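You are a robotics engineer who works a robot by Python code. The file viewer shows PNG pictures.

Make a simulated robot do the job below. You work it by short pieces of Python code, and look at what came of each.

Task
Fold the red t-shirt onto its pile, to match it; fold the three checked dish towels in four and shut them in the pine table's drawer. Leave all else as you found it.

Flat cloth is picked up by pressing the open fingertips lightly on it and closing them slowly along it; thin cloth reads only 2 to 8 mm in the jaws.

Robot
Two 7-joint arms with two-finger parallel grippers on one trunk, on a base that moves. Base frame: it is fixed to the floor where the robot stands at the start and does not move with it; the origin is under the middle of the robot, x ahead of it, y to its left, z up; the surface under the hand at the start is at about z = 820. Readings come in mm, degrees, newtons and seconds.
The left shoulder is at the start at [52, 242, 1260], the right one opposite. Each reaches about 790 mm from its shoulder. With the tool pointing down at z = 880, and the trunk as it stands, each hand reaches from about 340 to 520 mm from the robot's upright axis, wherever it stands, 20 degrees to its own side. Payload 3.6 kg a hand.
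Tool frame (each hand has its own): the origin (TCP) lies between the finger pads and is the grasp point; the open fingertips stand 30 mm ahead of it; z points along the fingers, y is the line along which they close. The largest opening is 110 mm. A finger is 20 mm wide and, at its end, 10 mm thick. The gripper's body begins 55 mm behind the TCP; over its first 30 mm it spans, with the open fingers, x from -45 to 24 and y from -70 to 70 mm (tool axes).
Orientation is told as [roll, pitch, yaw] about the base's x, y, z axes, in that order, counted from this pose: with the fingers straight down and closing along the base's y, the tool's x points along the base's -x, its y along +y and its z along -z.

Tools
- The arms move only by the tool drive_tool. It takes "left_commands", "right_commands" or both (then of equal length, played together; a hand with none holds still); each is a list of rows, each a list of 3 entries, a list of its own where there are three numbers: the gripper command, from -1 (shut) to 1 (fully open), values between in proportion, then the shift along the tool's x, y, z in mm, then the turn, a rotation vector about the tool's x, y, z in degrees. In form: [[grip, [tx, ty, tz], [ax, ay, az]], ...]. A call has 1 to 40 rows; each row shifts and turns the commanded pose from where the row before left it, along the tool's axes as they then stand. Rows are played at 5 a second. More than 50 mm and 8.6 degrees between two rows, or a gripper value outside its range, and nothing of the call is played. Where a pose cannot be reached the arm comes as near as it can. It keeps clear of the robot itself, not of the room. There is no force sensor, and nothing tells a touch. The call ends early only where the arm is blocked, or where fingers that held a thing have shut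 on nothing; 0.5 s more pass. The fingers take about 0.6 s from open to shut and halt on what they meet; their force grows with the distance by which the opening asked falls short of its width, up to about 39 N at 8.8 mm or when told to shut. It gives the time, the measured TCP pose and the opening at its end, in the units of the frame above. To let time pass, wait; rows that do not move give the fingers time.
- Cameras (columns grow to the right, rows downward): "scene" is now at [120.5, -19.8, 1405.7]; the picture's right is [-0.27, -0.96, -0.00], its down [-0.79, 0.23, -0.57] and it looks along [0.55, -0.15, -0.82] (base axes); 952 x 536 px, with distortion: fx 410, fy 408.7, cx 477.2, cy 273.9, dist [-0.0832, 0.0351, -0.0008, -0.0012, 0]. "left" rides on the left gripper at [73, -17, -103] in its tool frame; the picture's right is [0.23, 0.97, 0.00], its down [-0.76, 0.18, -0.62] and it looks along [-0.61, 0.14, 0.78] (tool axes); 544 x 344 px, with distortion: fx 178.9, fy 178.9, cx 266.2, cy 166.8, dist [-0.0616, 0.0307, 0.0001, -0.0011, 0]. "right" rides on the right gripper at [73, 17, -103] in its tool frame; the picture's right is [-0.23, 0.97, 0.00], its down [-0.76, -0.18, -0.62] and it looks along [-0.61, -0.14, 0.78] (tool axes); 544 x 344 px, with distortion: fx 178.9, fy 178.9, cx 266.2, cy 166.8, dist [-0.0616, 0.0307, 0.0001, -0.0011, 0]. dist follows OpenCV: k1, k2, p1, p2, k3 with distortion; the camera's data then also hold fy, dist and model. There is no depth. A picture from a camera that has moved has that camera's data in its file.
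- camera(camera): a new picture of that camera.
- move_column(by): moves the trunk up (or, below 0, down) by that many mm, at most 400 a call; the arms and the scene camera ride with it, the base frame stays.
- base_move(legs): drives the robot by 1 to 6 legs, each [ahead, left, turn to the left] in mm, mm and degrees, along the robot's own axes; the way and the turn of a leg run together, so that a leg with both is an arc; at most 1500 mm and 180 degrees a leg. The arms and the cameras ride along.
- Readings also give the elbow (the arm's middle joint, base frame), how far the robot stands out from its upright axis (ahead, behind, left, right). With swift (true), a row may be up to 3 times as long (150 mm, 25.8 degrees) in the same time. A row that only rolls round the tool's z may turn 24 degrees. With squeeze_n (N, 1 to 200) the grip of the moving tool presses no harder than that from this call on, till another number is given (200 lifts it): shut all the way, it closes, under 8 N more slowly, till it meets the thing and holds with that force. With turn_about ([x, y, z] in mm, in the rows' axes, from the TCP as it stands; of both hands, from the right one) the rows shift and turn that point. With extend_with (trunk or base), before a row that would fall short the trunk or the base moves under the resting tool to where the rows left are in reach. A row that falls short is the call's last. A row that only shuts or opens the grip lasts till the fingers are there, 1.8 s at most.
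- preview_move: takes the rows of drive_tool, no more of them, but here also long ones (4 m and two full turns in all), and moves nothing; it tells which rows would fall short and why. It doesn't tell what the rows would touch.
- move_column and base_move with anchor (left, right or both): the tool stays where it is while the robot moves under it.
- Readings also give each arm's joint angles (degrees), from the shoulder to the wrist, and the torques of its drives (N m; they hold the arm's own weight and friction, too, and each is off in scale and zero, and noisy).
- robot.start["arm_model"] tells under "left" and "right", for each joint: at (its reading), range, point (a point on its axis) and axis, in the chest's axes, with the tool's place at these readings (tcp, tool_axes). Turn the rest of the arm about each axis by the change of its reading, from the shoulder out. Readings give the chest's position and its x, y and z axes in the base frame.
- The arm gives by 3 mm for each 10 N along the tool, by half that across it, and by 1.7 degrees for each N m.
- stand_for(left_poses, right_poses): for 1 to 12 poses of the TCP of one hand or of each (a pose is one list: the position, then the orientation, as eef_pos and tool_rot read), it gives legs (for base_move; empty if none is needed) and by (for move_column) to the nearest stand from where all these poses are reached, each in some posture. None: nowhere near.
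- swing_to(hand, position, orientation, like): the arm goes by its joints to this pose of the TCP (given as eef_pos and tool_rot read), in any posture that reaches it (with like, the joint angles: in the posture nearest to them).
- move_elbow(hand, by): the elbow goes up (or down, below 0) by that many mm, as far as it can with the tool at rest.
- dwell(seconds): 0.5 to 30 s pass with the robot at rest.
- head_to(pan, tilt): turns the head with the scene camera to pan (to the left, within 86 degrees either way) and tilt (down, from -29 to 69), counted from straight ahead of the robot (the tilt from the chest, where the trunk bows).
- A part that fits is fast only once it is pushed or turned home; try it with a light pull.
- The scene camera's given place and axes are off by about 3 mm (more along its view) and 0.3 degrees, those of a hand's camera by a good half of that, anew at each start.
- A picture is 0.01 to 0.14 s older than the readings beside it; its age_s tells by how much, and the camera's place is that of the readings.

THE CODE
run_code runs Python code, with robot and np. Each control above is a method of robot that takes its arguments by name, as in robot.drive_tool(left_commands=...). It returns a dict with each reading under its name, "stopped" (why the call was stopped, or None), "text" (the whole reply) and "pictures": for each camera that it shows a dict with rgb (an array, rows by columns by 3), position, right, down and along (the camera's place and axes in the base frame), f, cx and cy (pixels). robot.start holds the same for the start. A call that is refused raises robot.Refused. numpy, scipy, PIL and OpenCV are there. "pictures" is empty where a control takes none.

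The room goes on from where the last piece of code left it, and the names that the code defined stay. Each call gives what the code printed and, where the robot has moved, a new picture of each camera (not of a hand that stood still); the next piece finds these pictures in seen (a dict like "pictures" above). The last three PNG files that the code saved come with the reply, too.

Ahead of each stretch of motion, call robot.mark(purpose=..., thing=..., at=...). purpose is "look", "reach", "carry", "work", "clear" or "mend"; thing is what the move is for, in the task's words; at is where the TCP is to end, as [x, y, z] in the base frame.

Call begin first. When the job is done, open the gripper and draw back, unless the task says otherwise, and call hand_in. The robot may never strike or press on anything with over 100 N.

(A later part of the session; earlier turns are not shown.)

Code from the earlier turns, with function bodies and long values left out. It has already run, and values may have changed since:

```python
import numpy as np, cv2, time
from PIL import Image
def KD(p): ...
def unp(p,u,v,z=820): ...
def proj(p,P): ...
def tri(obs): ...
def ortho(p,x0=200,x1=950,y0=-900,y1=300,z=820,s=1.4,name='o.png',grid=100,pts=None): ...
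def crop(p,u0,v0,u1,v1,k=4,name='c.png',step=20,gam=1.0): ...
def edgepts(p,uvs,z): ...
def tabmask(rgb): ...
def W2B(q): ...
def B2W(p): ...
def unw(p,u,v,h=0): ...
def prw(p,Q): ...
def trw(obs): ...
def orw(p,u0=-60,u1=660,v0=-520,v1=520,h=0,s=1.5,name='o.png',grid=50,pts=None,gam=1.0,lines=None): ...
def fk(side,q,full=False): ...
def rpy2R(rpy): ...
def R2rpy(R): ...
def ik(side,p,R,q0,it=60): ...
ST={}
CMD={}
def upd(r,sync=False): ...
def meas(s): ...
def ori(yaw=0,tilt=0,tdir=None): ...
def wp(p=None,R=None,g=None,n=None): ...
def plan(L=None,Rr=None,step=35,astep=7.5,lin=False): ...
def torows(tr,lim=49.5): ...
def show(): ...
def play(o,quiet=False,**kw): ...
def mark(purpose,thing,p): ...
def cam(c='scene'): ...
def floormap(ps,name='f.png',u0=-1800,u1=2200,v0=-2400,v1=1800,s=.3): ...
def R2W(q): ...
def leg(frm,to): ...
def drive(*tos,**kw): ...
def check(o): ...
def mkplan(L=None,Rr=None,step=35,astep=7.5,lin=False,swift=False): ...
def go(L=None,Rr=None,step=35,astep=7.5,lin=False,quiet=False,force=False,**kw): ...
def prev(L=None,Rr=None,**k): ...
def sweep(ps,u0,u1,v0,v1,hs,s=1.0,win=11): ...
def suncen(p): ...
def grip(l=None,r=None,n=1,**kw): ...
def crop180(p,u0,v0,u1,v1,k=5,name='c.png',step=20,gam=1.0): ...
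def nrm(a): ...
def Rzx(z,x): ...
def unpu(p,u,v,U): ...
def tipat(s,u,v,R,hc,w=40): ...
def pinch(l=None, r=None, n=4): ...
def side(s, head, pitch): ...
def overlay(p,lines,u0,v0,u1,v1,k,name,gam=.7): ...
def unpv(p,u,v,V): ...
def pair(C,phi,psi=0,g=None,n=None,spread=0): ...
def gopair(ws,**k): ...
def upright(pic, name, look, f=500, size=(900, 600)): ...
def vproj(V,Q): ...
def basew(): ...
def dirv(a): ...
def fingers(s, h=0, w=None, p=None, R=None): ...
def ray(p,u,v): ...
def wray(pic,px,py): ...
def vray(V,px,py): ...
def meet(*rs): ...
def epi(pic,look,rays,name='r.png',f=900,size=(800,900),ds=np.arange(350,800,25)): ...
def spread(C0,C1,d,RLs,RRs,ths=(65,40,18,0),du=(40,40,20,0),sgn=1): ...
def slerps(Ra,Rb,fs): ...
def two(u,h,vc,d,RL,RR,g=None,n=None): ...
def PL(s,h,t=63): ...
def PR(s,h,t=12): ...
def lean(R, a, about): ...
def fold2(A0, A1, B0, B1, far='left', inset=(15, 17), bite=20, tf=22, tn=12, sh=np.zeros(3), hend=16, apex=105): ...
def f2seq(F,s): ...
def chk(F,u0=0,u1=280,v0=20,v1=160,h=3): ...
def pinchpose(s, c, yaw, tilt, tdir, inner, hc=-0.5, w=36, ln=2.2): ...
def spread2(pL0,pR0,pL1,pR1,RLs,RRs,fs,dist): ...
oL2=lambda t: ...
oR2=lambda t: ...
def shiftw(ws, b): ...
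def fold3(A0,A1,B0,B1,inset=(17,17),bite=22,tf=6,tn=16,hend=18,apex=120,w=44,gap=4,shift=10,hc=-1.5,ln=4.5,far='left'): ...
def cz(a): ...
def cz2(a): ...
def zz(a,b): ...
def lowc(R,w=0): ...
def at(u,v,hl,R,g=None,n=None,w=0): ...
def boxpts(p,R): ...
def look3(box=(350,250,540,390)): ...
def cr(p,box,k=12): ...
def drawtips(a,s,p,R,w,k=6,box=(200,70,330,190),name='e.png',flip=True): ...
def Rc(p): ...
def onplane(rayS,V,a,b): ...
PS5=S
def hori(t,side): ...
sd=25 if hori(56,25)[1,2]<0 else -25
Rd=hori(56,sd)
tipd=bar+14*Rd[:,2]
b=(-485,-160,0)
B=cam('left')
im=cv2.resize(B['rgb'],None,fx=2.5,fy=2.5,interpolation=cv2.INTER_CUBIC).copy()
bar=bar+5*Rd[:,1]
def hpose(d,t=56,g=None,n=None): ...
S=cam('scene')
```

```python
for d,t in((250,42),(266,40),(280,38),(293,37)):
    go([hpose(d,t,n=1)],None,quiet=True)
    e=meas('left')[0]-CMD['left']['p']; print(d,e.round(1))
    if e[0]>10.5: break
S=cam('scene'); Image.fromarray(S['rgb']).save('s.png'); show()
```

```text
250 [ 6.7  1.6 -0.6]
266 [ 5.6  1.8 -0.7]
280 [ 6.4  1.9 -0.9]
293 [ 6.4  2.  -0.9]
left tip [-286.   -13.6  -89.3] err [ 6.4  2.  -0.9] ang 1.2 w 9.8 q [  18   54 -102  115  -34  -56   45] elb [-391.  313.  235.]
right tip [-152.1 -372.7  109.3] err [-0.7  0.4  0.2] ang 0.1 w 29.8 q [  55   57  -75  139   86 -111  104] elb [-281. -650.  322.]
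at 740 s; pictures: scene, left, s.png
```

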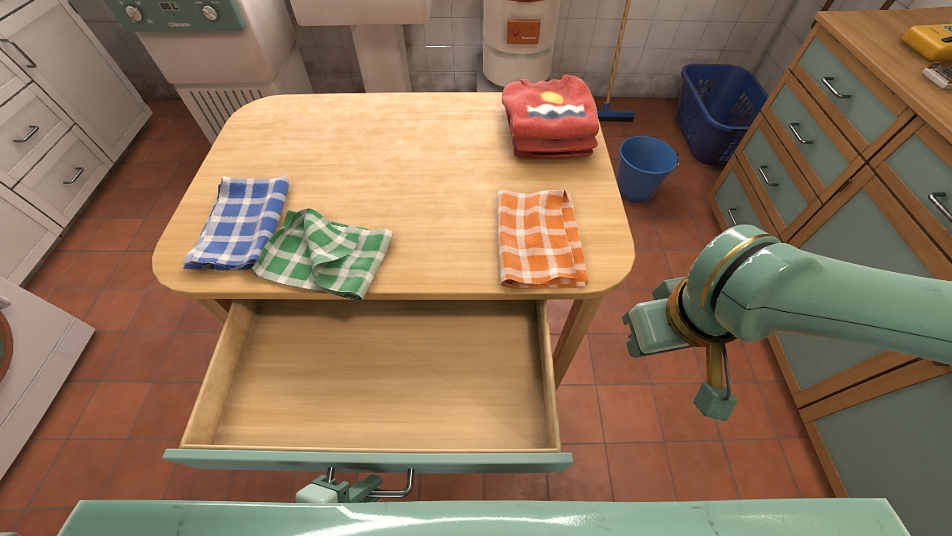

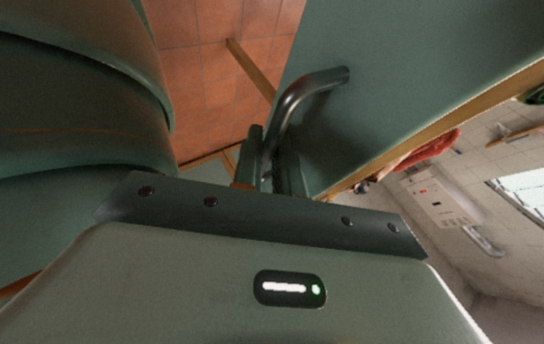

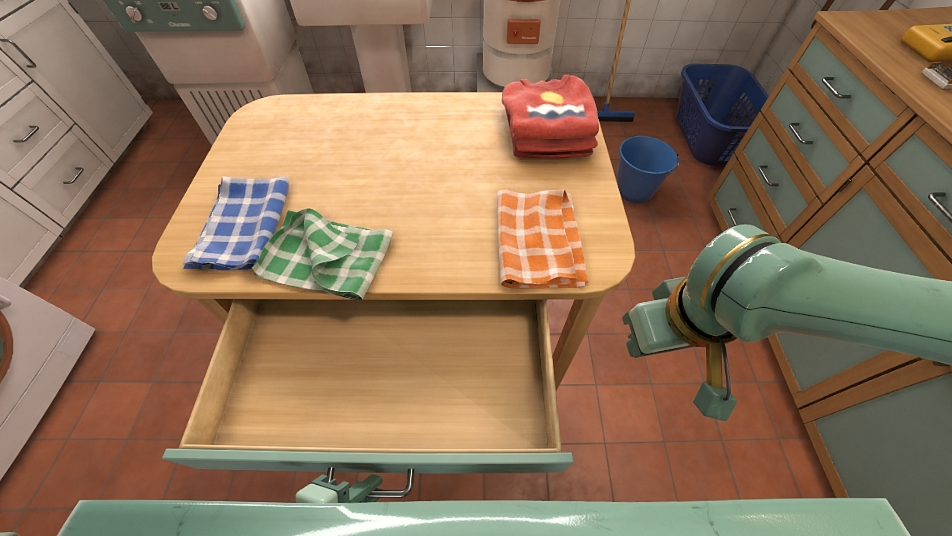

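```python
PS6=S
Image.fromarray(np.hstack([cr(S,(155,290,275,480),5),cr(S,(500,290,590,480),5)])).save('c.png')
```

```text
at 740 s; pictures: t.png, c.png
```

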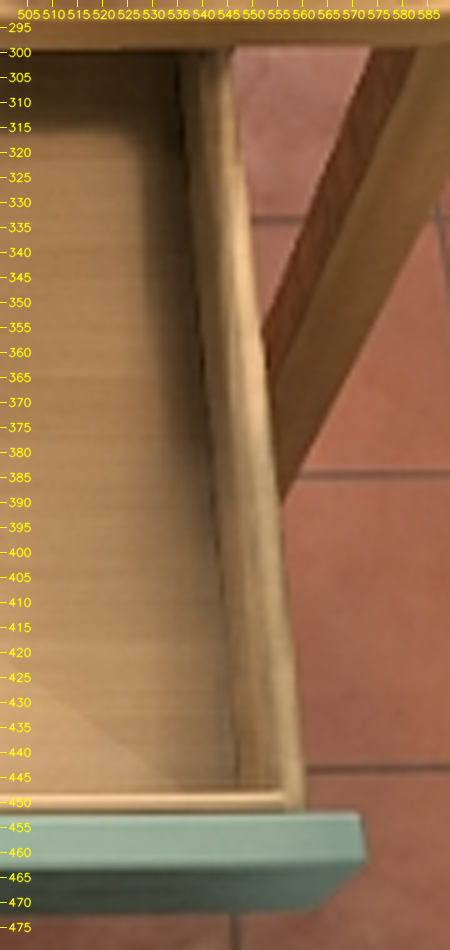

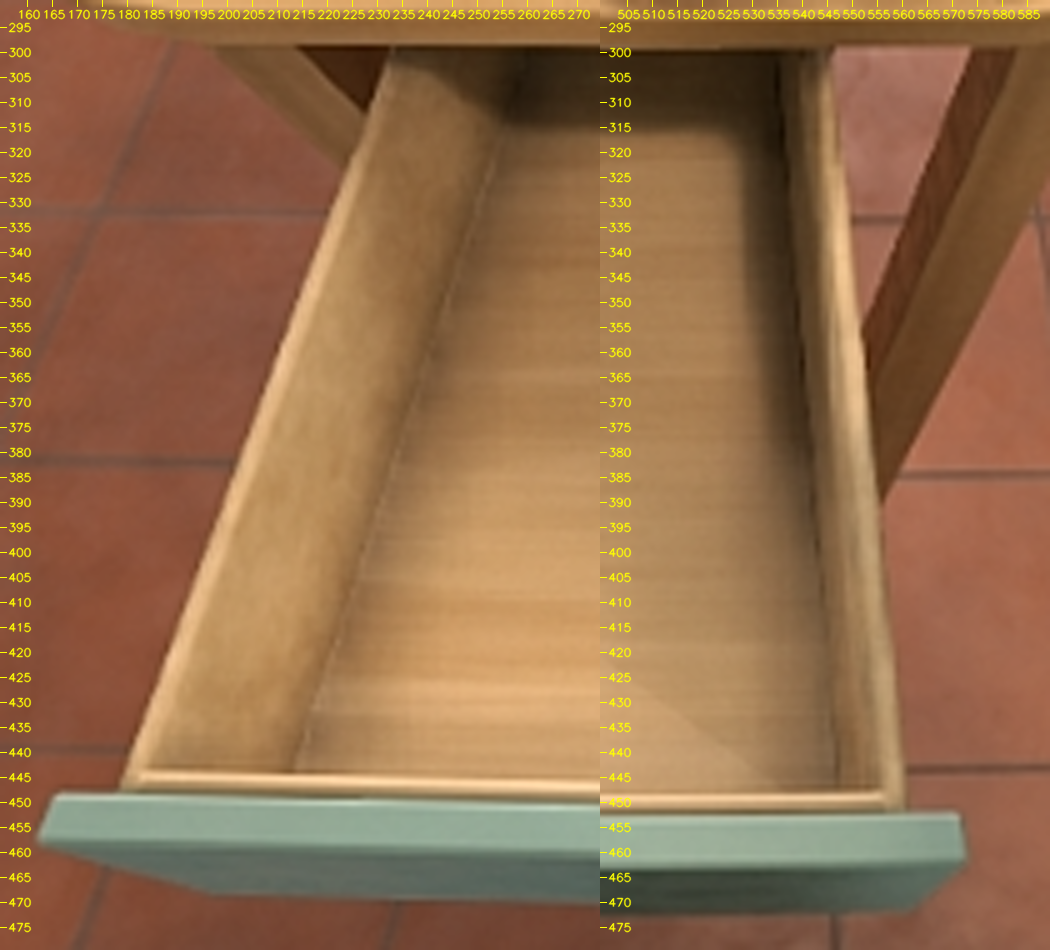

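```python
def ath(x,y,h,P=None):
    c,d=wray(P or PS6,x,y); return (c+d*(h-c[2])/d[2]).round(1)
for h in(-28,-34,-40,-46):
    print(h,'front top outer',ath(162,458,h),ath(572.5,462,h),'inner top',ath(183.5,443.5,h),ath(556,448,h),ath(236,301,h),ath(543,301,h))
for h in(-100,-110,-120,-130):
    print(h,'foot',ath(213.5,444,h),ath(547.5,447,h),ath(255,316,h),ath(536.5,316,h),'front bottom',ath(196,468,h),ath(562,472,h))
```

```text
-28 front top outer [-266.4  287.2  -28. ] [-267.8 -296.2  -28. ] inner top [-246.3  263.5  -28. ] [-248.6 -274.8  -28. ] [ -5.7 261.5 -28. ] [  -6.3 -277.5  -28. ]
-34 front top outer [-265.5  291.6  -34. ] [-266.9 -297.5  -34. ] inner top [-245.1  267.7  -34. ] [-247.4 -275.9  -34. ] [ -2.3 265.7 -34. ] [  -2.8 -278.7  -34. ]
-40 front top outer [-264.5  296.1  -40. ] [-265.9 -298.8  -40. ] inner top [-244.   271.9  -40. ] [-246.3 -277.   -40. ] [  1.2 269.8 -40. ] [   0.7 -279.8  -40. ]
-46 front top outer [-263.6  300.5  -46. ] [-265.  -300.1  -46. ] inner top [-242.9  276.1  -46. ] [-245.2 -278.2  -46. ] [  4.7 274.  -46. ] [   4.2 -280.9  -46. ]
-100 foot [-232.6  263.4 -100. ] [-233.5 -274.7 -100. ] [   2.8  262.6 -100. ] [   2.8 -275.8 -100. ] front bottom [-269.1  279.2 -100. ] [-271.1 -293.9 -100. ]
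-110 foot [-230.7  269.7 -110. ] [-231.7 -276.3 -110. ] [   8.2  268.8 -110. ] [   8.1 -277.4 -110. ] front bottom [-267.7  285.7 -110. ] [-269.8 -295.8 -110. ]
-120 foot [-228.8  275.9 -120. ] [-229.8 -278.  -120. ] [  13.5  275.  -120. ] [  13.4 -279.1 -120. ] front bottom [-266.4  292.1 -120. ] [-268.4 -297.7 -120. ]
-130 foot [-226.9  282.1 -130. ] [-227.9 -279.6 -130. ] [  18.8  281.2 -130. ] [  18.8 -280.7 -130. ] front bottom [-265.   298.6 -130. ] [-267.1 -299.6 -130. ]
at 740 s; pictures: none, as the robot has not moved
```

```python
orw(PS6,-40,300,-60,400,h=8,s=2.6,name='o.png',grid=20)
for a,b in(((392,230.5),(351,317.5)),((362,297),(311,405))):
    print(meet(wray(PS6,*a),wray(PS5,*b)))
```

```text
(array([124.7,  -7.9,   6.2]), array([0.3, 0.3]))
(array([-16.5,  26.6,   4.4]), array([0.1, 0.1]))
at 740 s; pictures: o.png
```

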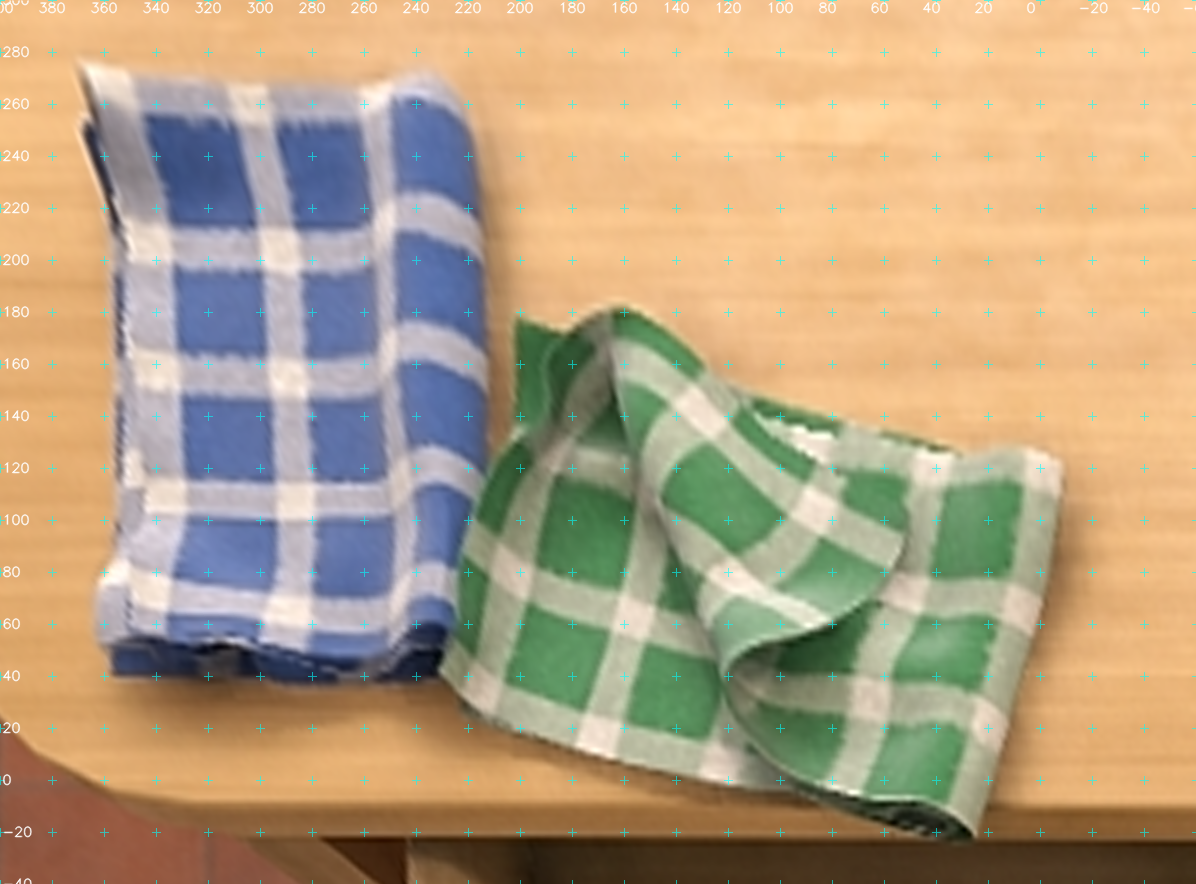

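```python
def foldgrip(s,mid,head,inner,tilt,yaw=None,w=44,gap=5,ln=3.5,hc=1.5,shift=14):
    n=dirv(inner); c=np.array([mid[0],mid[1],0.])+(w/2-gap)*n
    p0,R_=pinchpose(s,c,head if yaw is None else yaw,tilt,head,inner,hc=hc,w=w,ln=ln)
    return dict(pre=wp(p0+[0,0,40],R_,g=w),down=wp(p0),close=wp(p0+shift*n,g=0,n=6),n=n)
FG={'left':foldgrip('left',(48,10.5),-14,76,15)}
Rt=CMD['left']['R']; p0=CMD['left']['p']+[5,0,0]
Lw=[wp(p0,g=28,n=2),wp(p0-45*Rt[:,2]),wp((-290,70,50),ori(-85,25,-20)),wp((-120,55,85),ori(-50,18,-14)),FG['left']['pre']]
if prev(Lw+[FG['left']['down']],None,step=40):
    mark('reach','green checked dish towel',FG['left']['down']['p'])
    go(Lw,None,step=40)
    B=cam('left'); c=FG['left']['down']['p']+meas('left')[0]-CMD['left']['p']
    orw(B,-30,150,-40,120,h=8,s=4,name='h.png',grid=20,lines=fingers('left',p=c,R=meas('left')[1]))
```

```text
19 rows: left hand would fall short: row 7, 8, 9, 10, 11, 12, 13 (row 7: joint 4 at its end (1 is at the shoulder); short by 20.0 mm and 3.0 degrees; another posture of the arm reaches the last pose; with extend_with the robot looks for a place from which the rows are in reach)
at 740 s; pictures: scene
```

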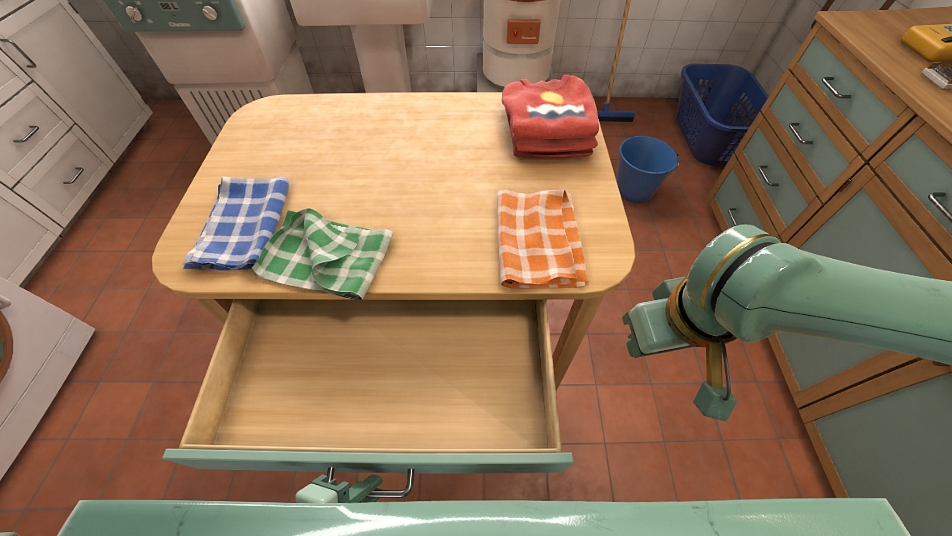

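```python
Lw=[wp(p0,g=28,n=2),wp(p0-42*Rt[:,2]),wp((-292,10,-5),hori(36,sd)),wp((-200,15,10),ori(-75,30,-20)),wp((-70,25,55),ori(-45,20,-14)),FG['left']['pre']]
if prev(Lw+[FG['left']['down']],None,step=40):
    mark('reach','green checked dish towel',FG['left']['down']['p'])
    go(Lw,None,step=40)
    B=cam('left'); c=FG['left']['down']['p']+meas('left')[0]-CMD['left']['p']
    orw(B,-30,150,-40,120,h=8,s=4,name='h.png',grid=20,lines=fingers('left',p=c,R=meas('left')[1]))
```

```text
21 rows: every row is in reach
left tip [54.6 23.4 46.8] err [-1.5  0.4  0.8] ang 0.2 w 44.0 q [ 57  34 -68  89  75 -94  65] elb [-209.  228.  281.]
right tip [-152.6 -372.7  109.6] err [-1.2  0.4  0.5] ang 0.1 w 29.8 q [  55   57  -75  139   86 -111  104] elb [-281. -649.  322.]
at 745 s; pictures: scene, left, h.png
```

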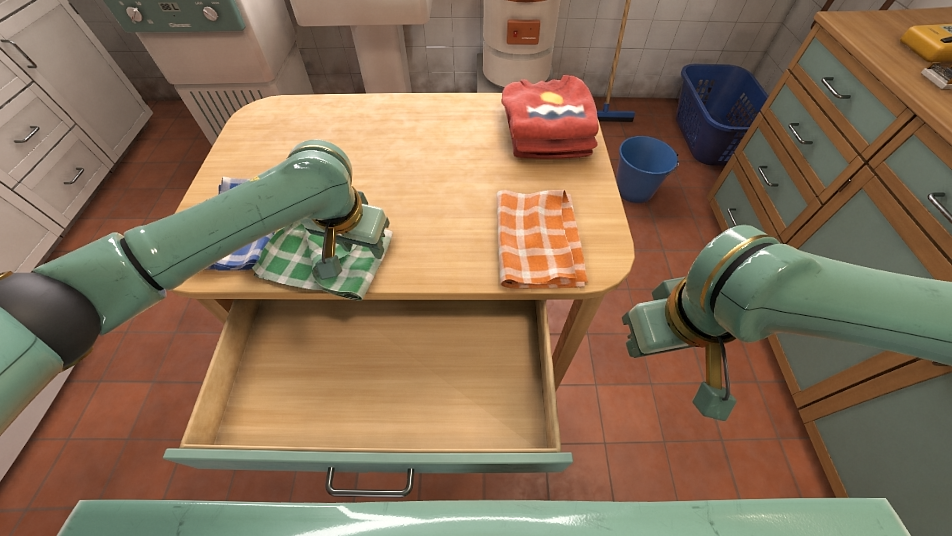

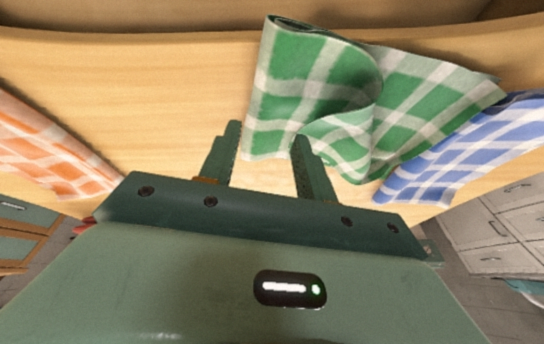

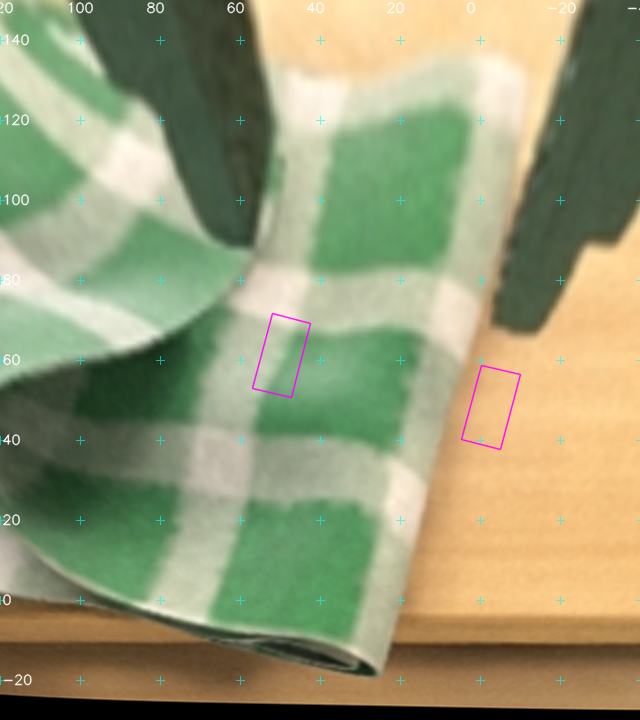

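```python
f=FG['left']
for k in('down','close'): f[k]['p']+=[0,-1.5,0]
go([f['down']],None,step=18)
a0=cam('left')['rgb']
go([f['close']],None)
a1=cam('left')['rgb']
mark('carry','green checked dish towel',(-225,0,-90))
go([wp(f['close']['p']+[2,8,40],ori(-14,15))],None,step=14)
a2=cam('left')['rgb']
def cz3(a): return cv2.resize(a[0:220,160:460],None,fx=2,fy=2,interpolation=cv2.INTER_CUBIC)
Image.fromarray(np.hstack([cz3(a0),cz3(a1),cz3(a2)])).save('h.png')
```

```text
left tip [54.8 21.1  6.1] err [-1.3 -0.4  0.1] ang 0.4 w 44.0 q [ 54  31 -68  84  70 -88  61] elb [-215.  217.  264.]
right tip [-152.7 -372.8  109.6] err [-1.2  0.3  0.5] ang 0.1 w 29.8 q [  55   57  -75  139   86 -111  104] elb [-281. -650.  322.]
left tip [58.3 35.2  6.7] err [-1.2  0.2  0.7] ang 0.3 w 2.1 q [ 54  33 -68  83  70 -87  59] elb [-216.  224.  266.]
right tip [-152.6 -372.8  109.5] err [-1.1  0.3  0.4] ang 0.1 w 29.8 q [  55   57  -75  139   86 -111  104] elb [-281. -650.  322.]
left tip [60.4 42.8 47.5] err [-1.1 -0.2  1.5] ang 0.3 w 2.1 q [ 56  36 -65  88  78 -90  59] elb [-217.  242.  283.]
right tip [-152.6 -372.9  109.4] err [-1.1  0.2  0.3] ang 0.1 w 29.8 q [  55   57  -75  139   86 -111  104] elb [-281. -650.  322.]
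at 749 s; pictures: scene, left, h.png
```

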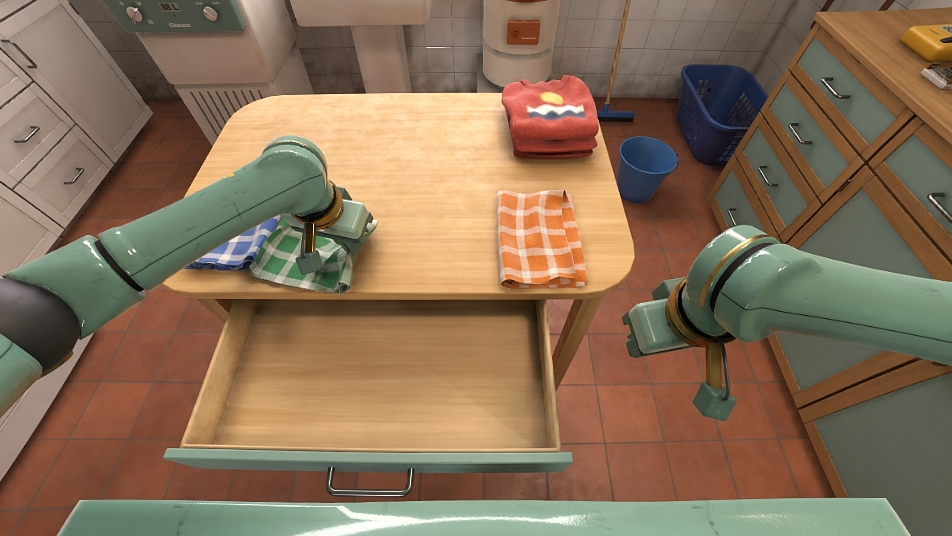

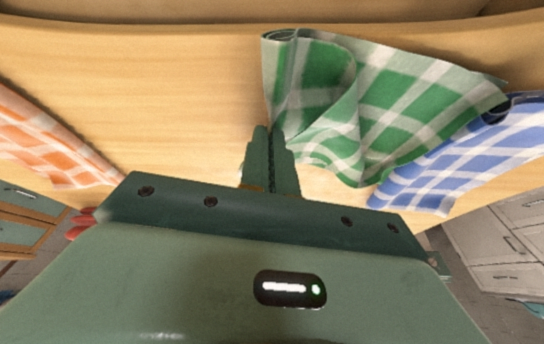

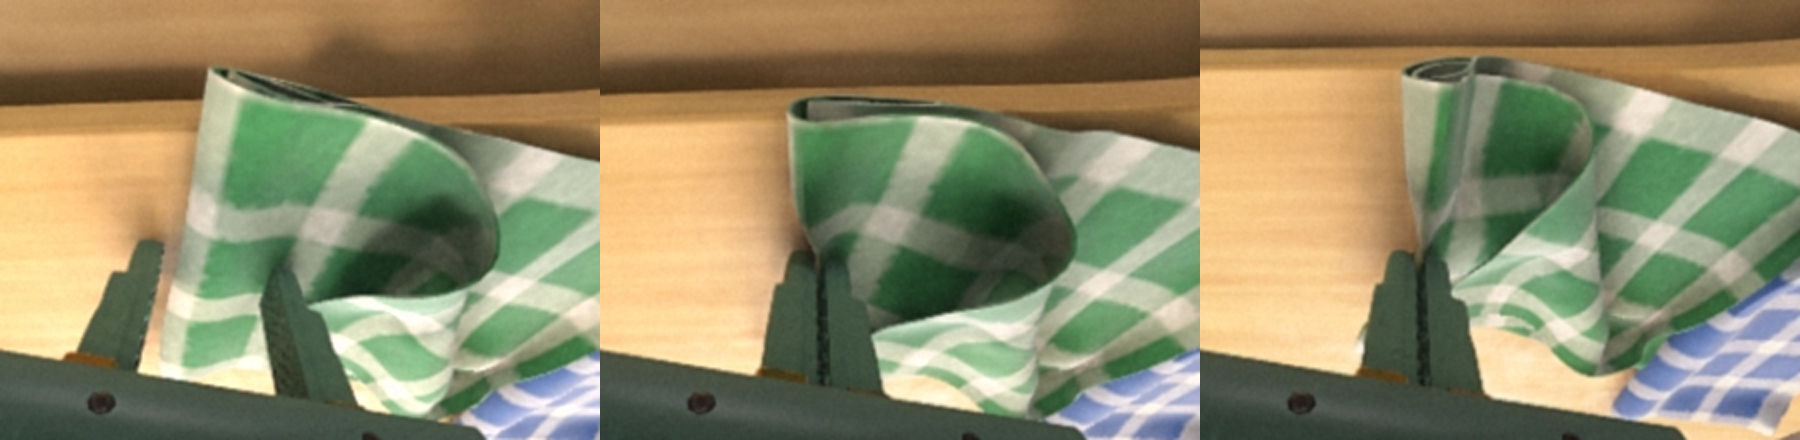

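```python
go([wp((68,72,120),ori(-14,15)),wp((70,80,200)),wp((55,50,262),ori(-20,18))],None,step=22); upd(robot.dwell(seconds=1))
S=cam('scene'); crop(S,230,90,450,310,k=4,name='c.png',gam=.85)
A=cam('right'); 
B=cam('left'); crop(B,160,0,460,200,k=4,name='d.png')
Image.fromarray(cv2.resize(A['rgb'][::-1,::-1],None,fx=2,fy=2)).save('e.png')
```

```text
left tip [ 52.9  50.2 262.8] err [-2.1  0.2  0.8] ang 0.2 w 2.1 q [  79   44  -62  102  109 -114   70] elb [-197.  278.  387.]
right tip [-152.4 -372.6  109.4] err [-1.   0.4  0.3] ang 0.1 w 29.8 q [  55   57  -75  139   86 -111  104] elb [-281. -649.  322.]
at 753 s; pictures: scene, left, c.png, d.png, e.png
```

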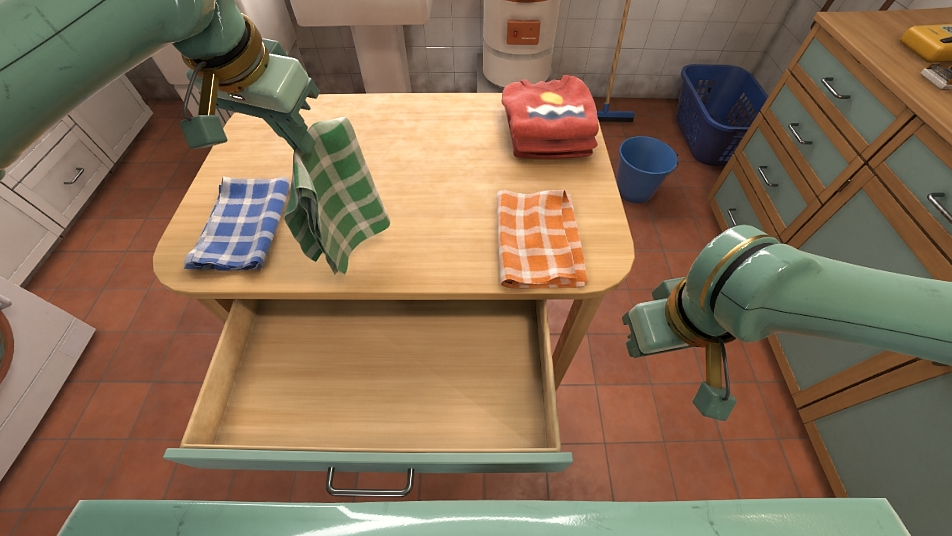

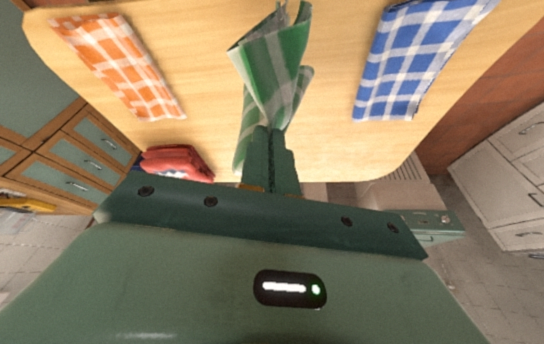

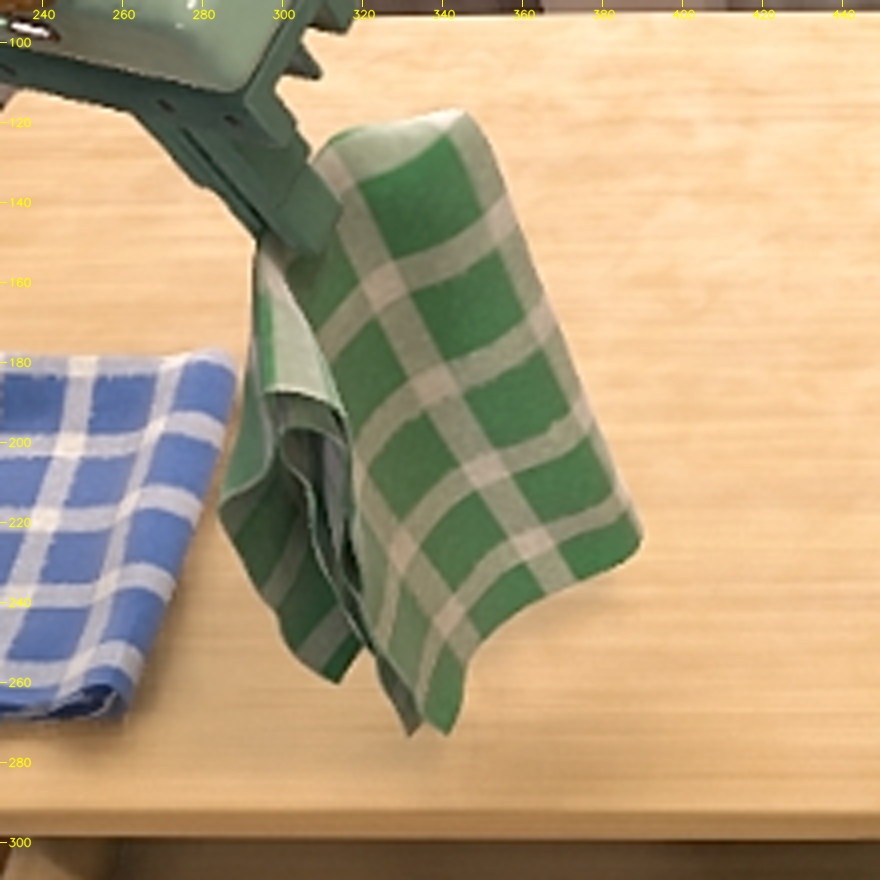

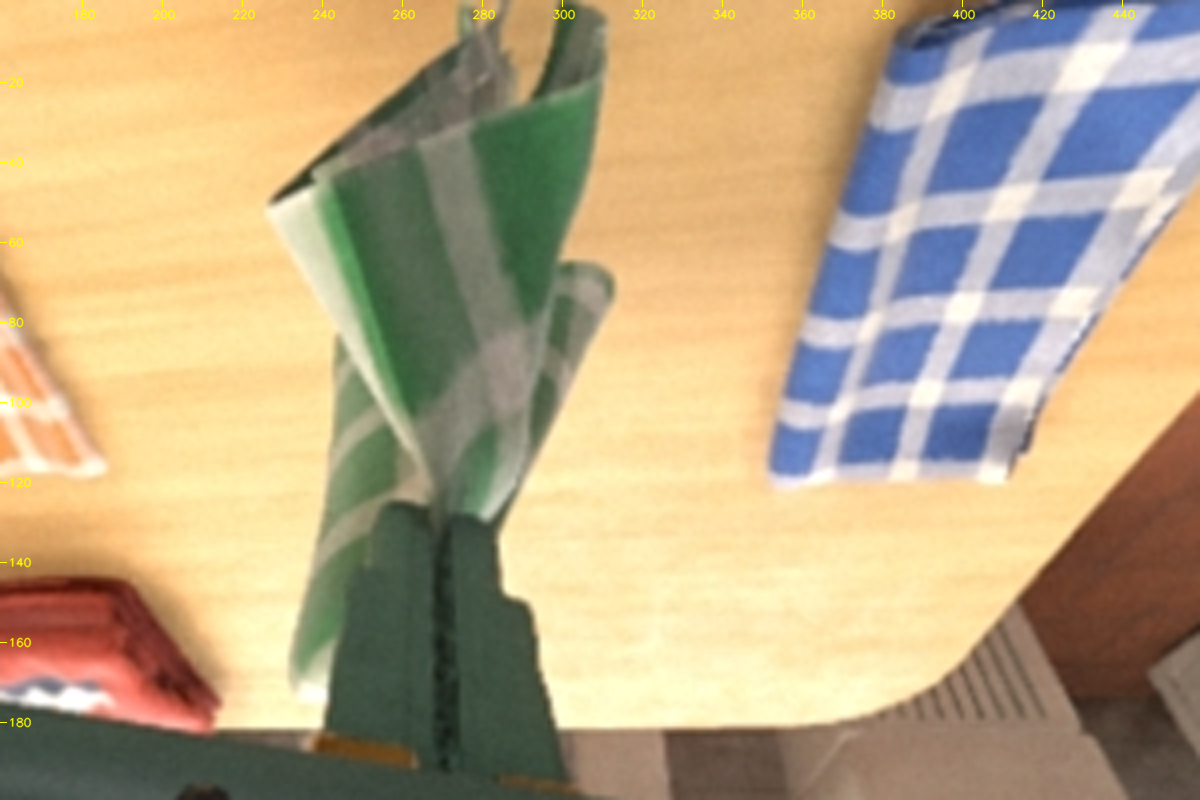

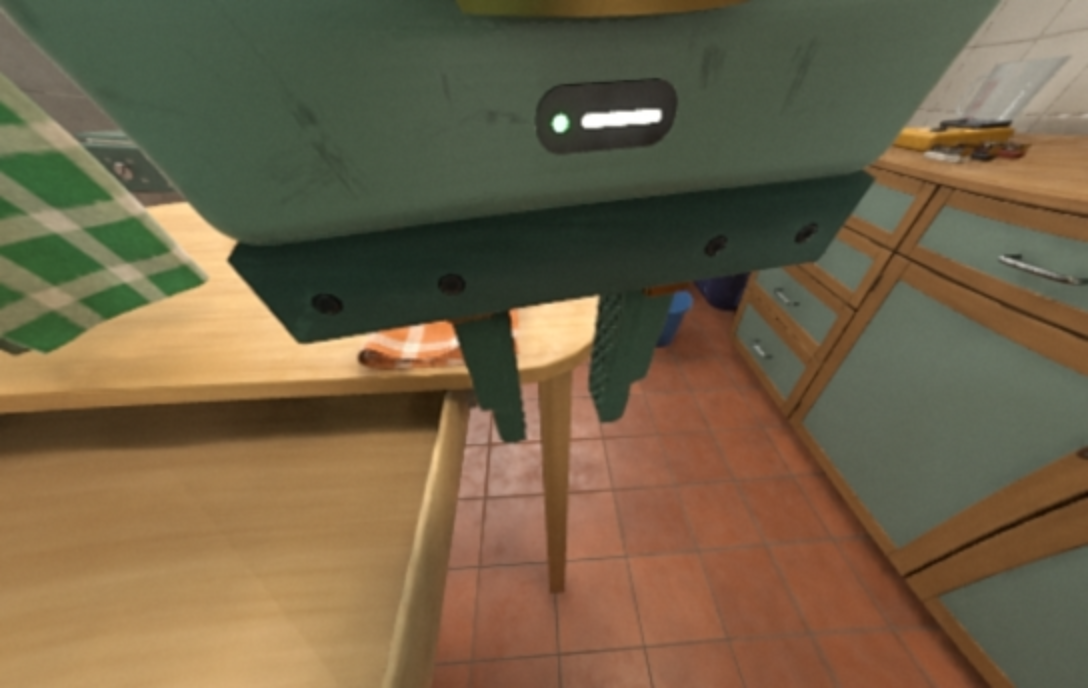

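```python
show()
from PIL import Image
Ps=cam('scene'); Pl=cam('left'); Pr=cam('right')
Image.fromarray(Ps['rgb']).resize((1904,1072),Image.LANCZOS).save('s.png')
Image.fromarray(Pl['rgb']).resize((1088,688),Image.LANCZOS).save('l.png')
Image.fromarray(Pr['rgb']).resize((1088,688),Image.LANCZOS).save('r.png')
```

```text
left tip [ 53.   50.2 262.7] err [-2.   0.2  0.7] ang 0.2 w 2.1 q [  79   44  -62  102  109 -114   70] elb [-197.  278.  387.]
right tip [-152.6 -372.8  109.5] err [-1.1  0.3  0.4] ang 0.1 w 29.8 q [  55   57  -75  139   86 -111  104] elb [-281. -650.  322.]
at 753 s; pictures: s.png, l.png, r.png
```

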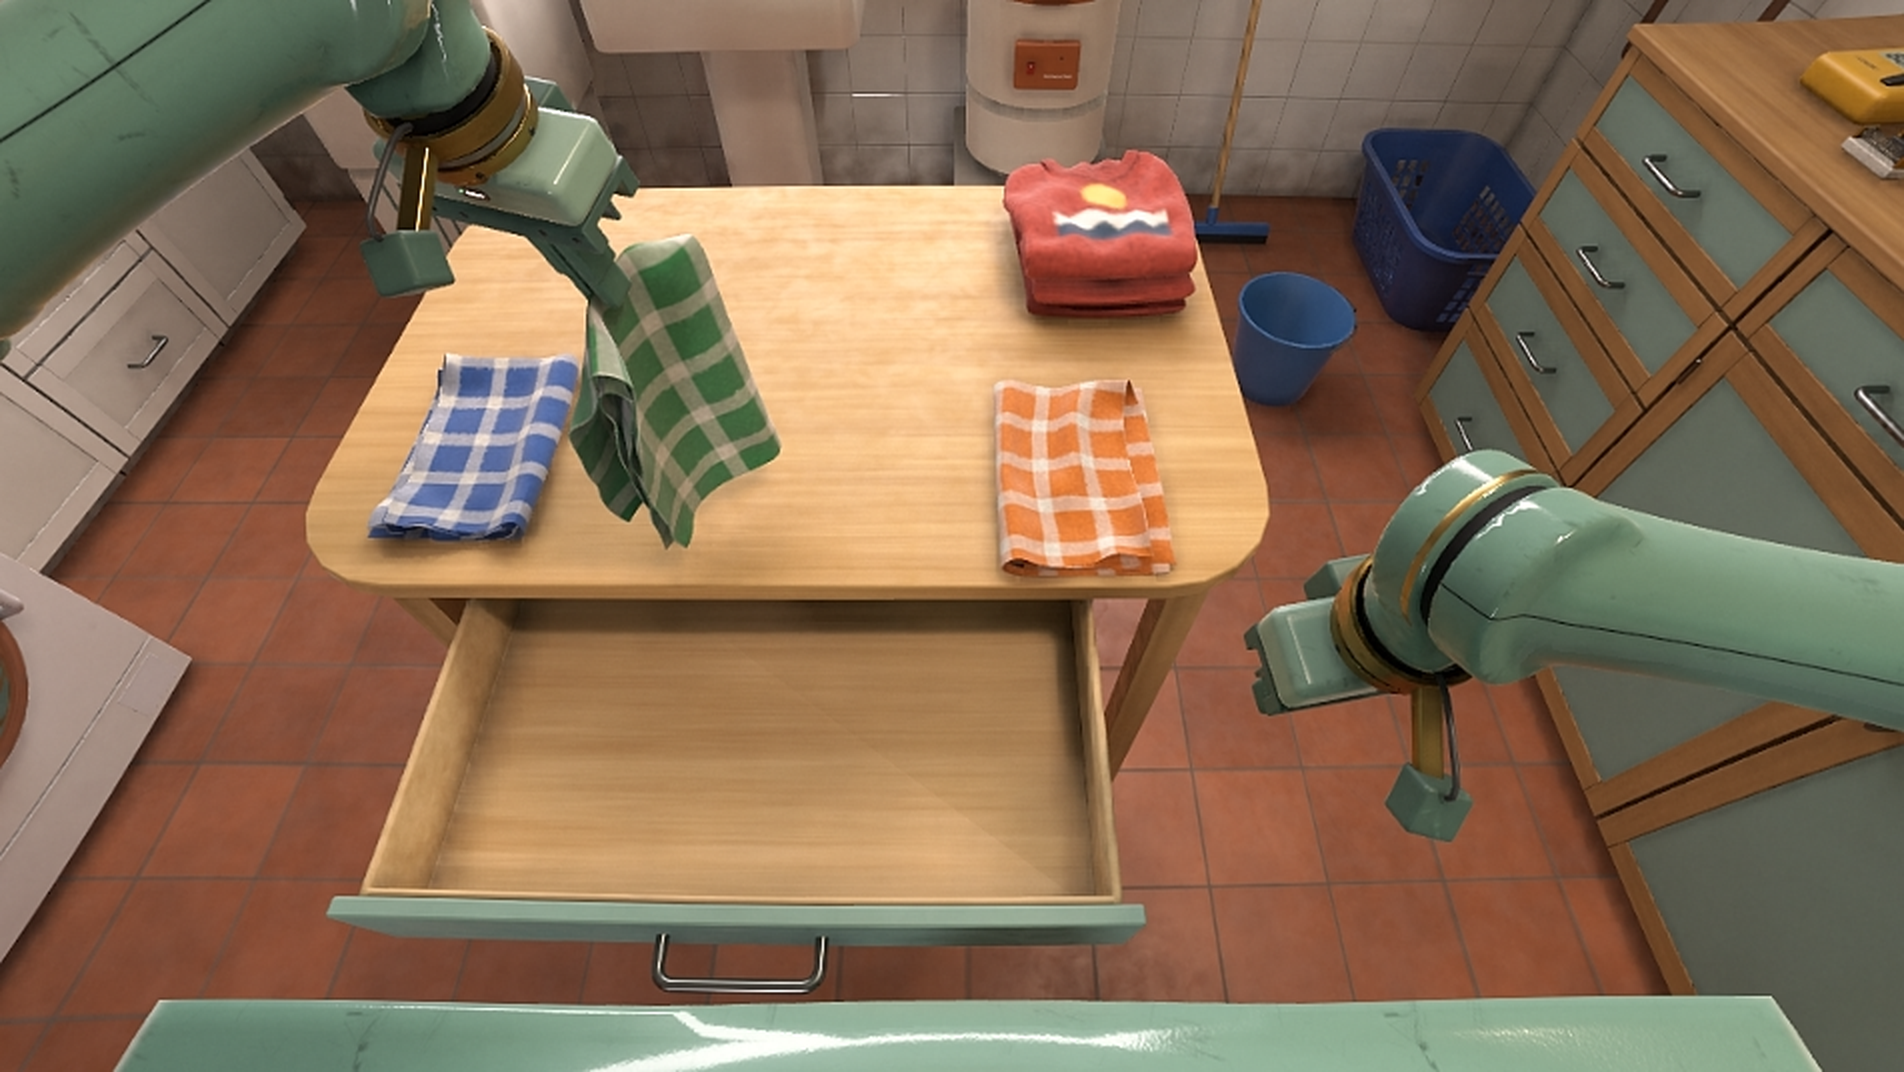

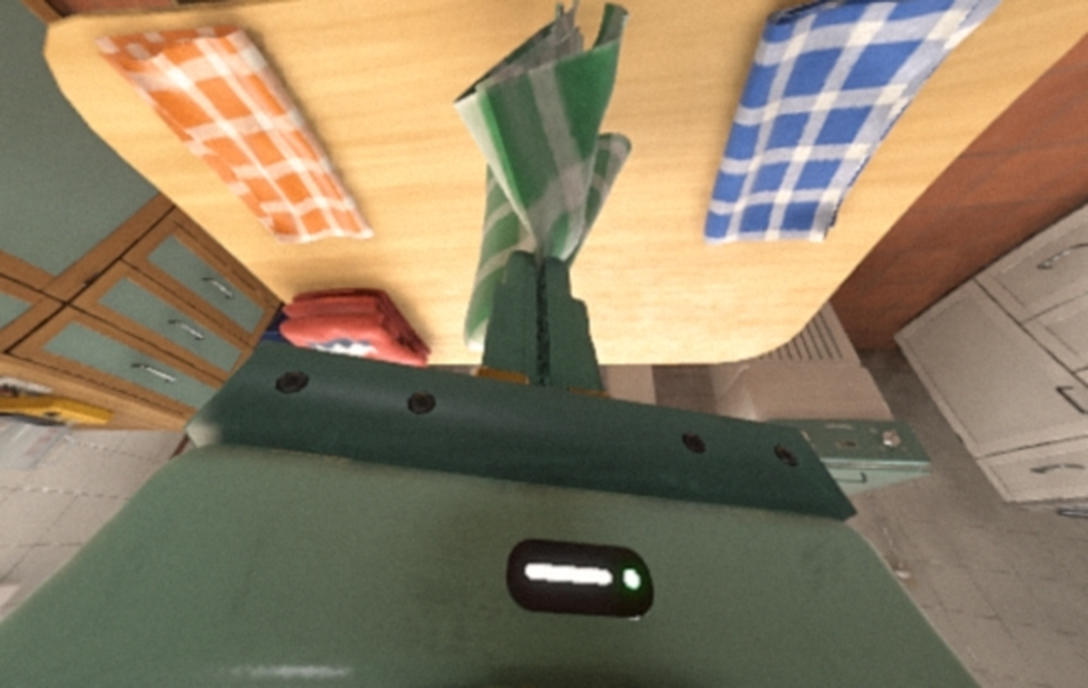

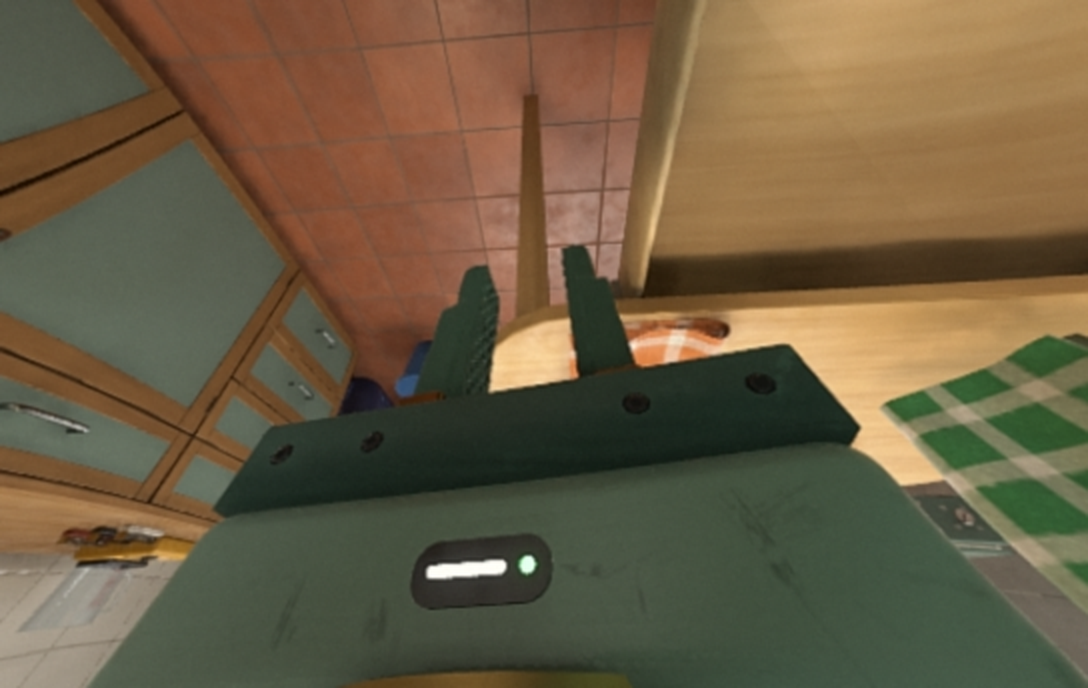

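```python
crop(Ps,270,100,410,290,k=7,name='c.png',gam=0.8)
crop(Pl,200,0,340,180,k=7,name='d.png',gam=0.7)
crop(Pr,420,140,544,344,k=5,name='e.png',gam=0.8)
```

```text
at 753 s; pictures: c.png, d.png, e.png
```

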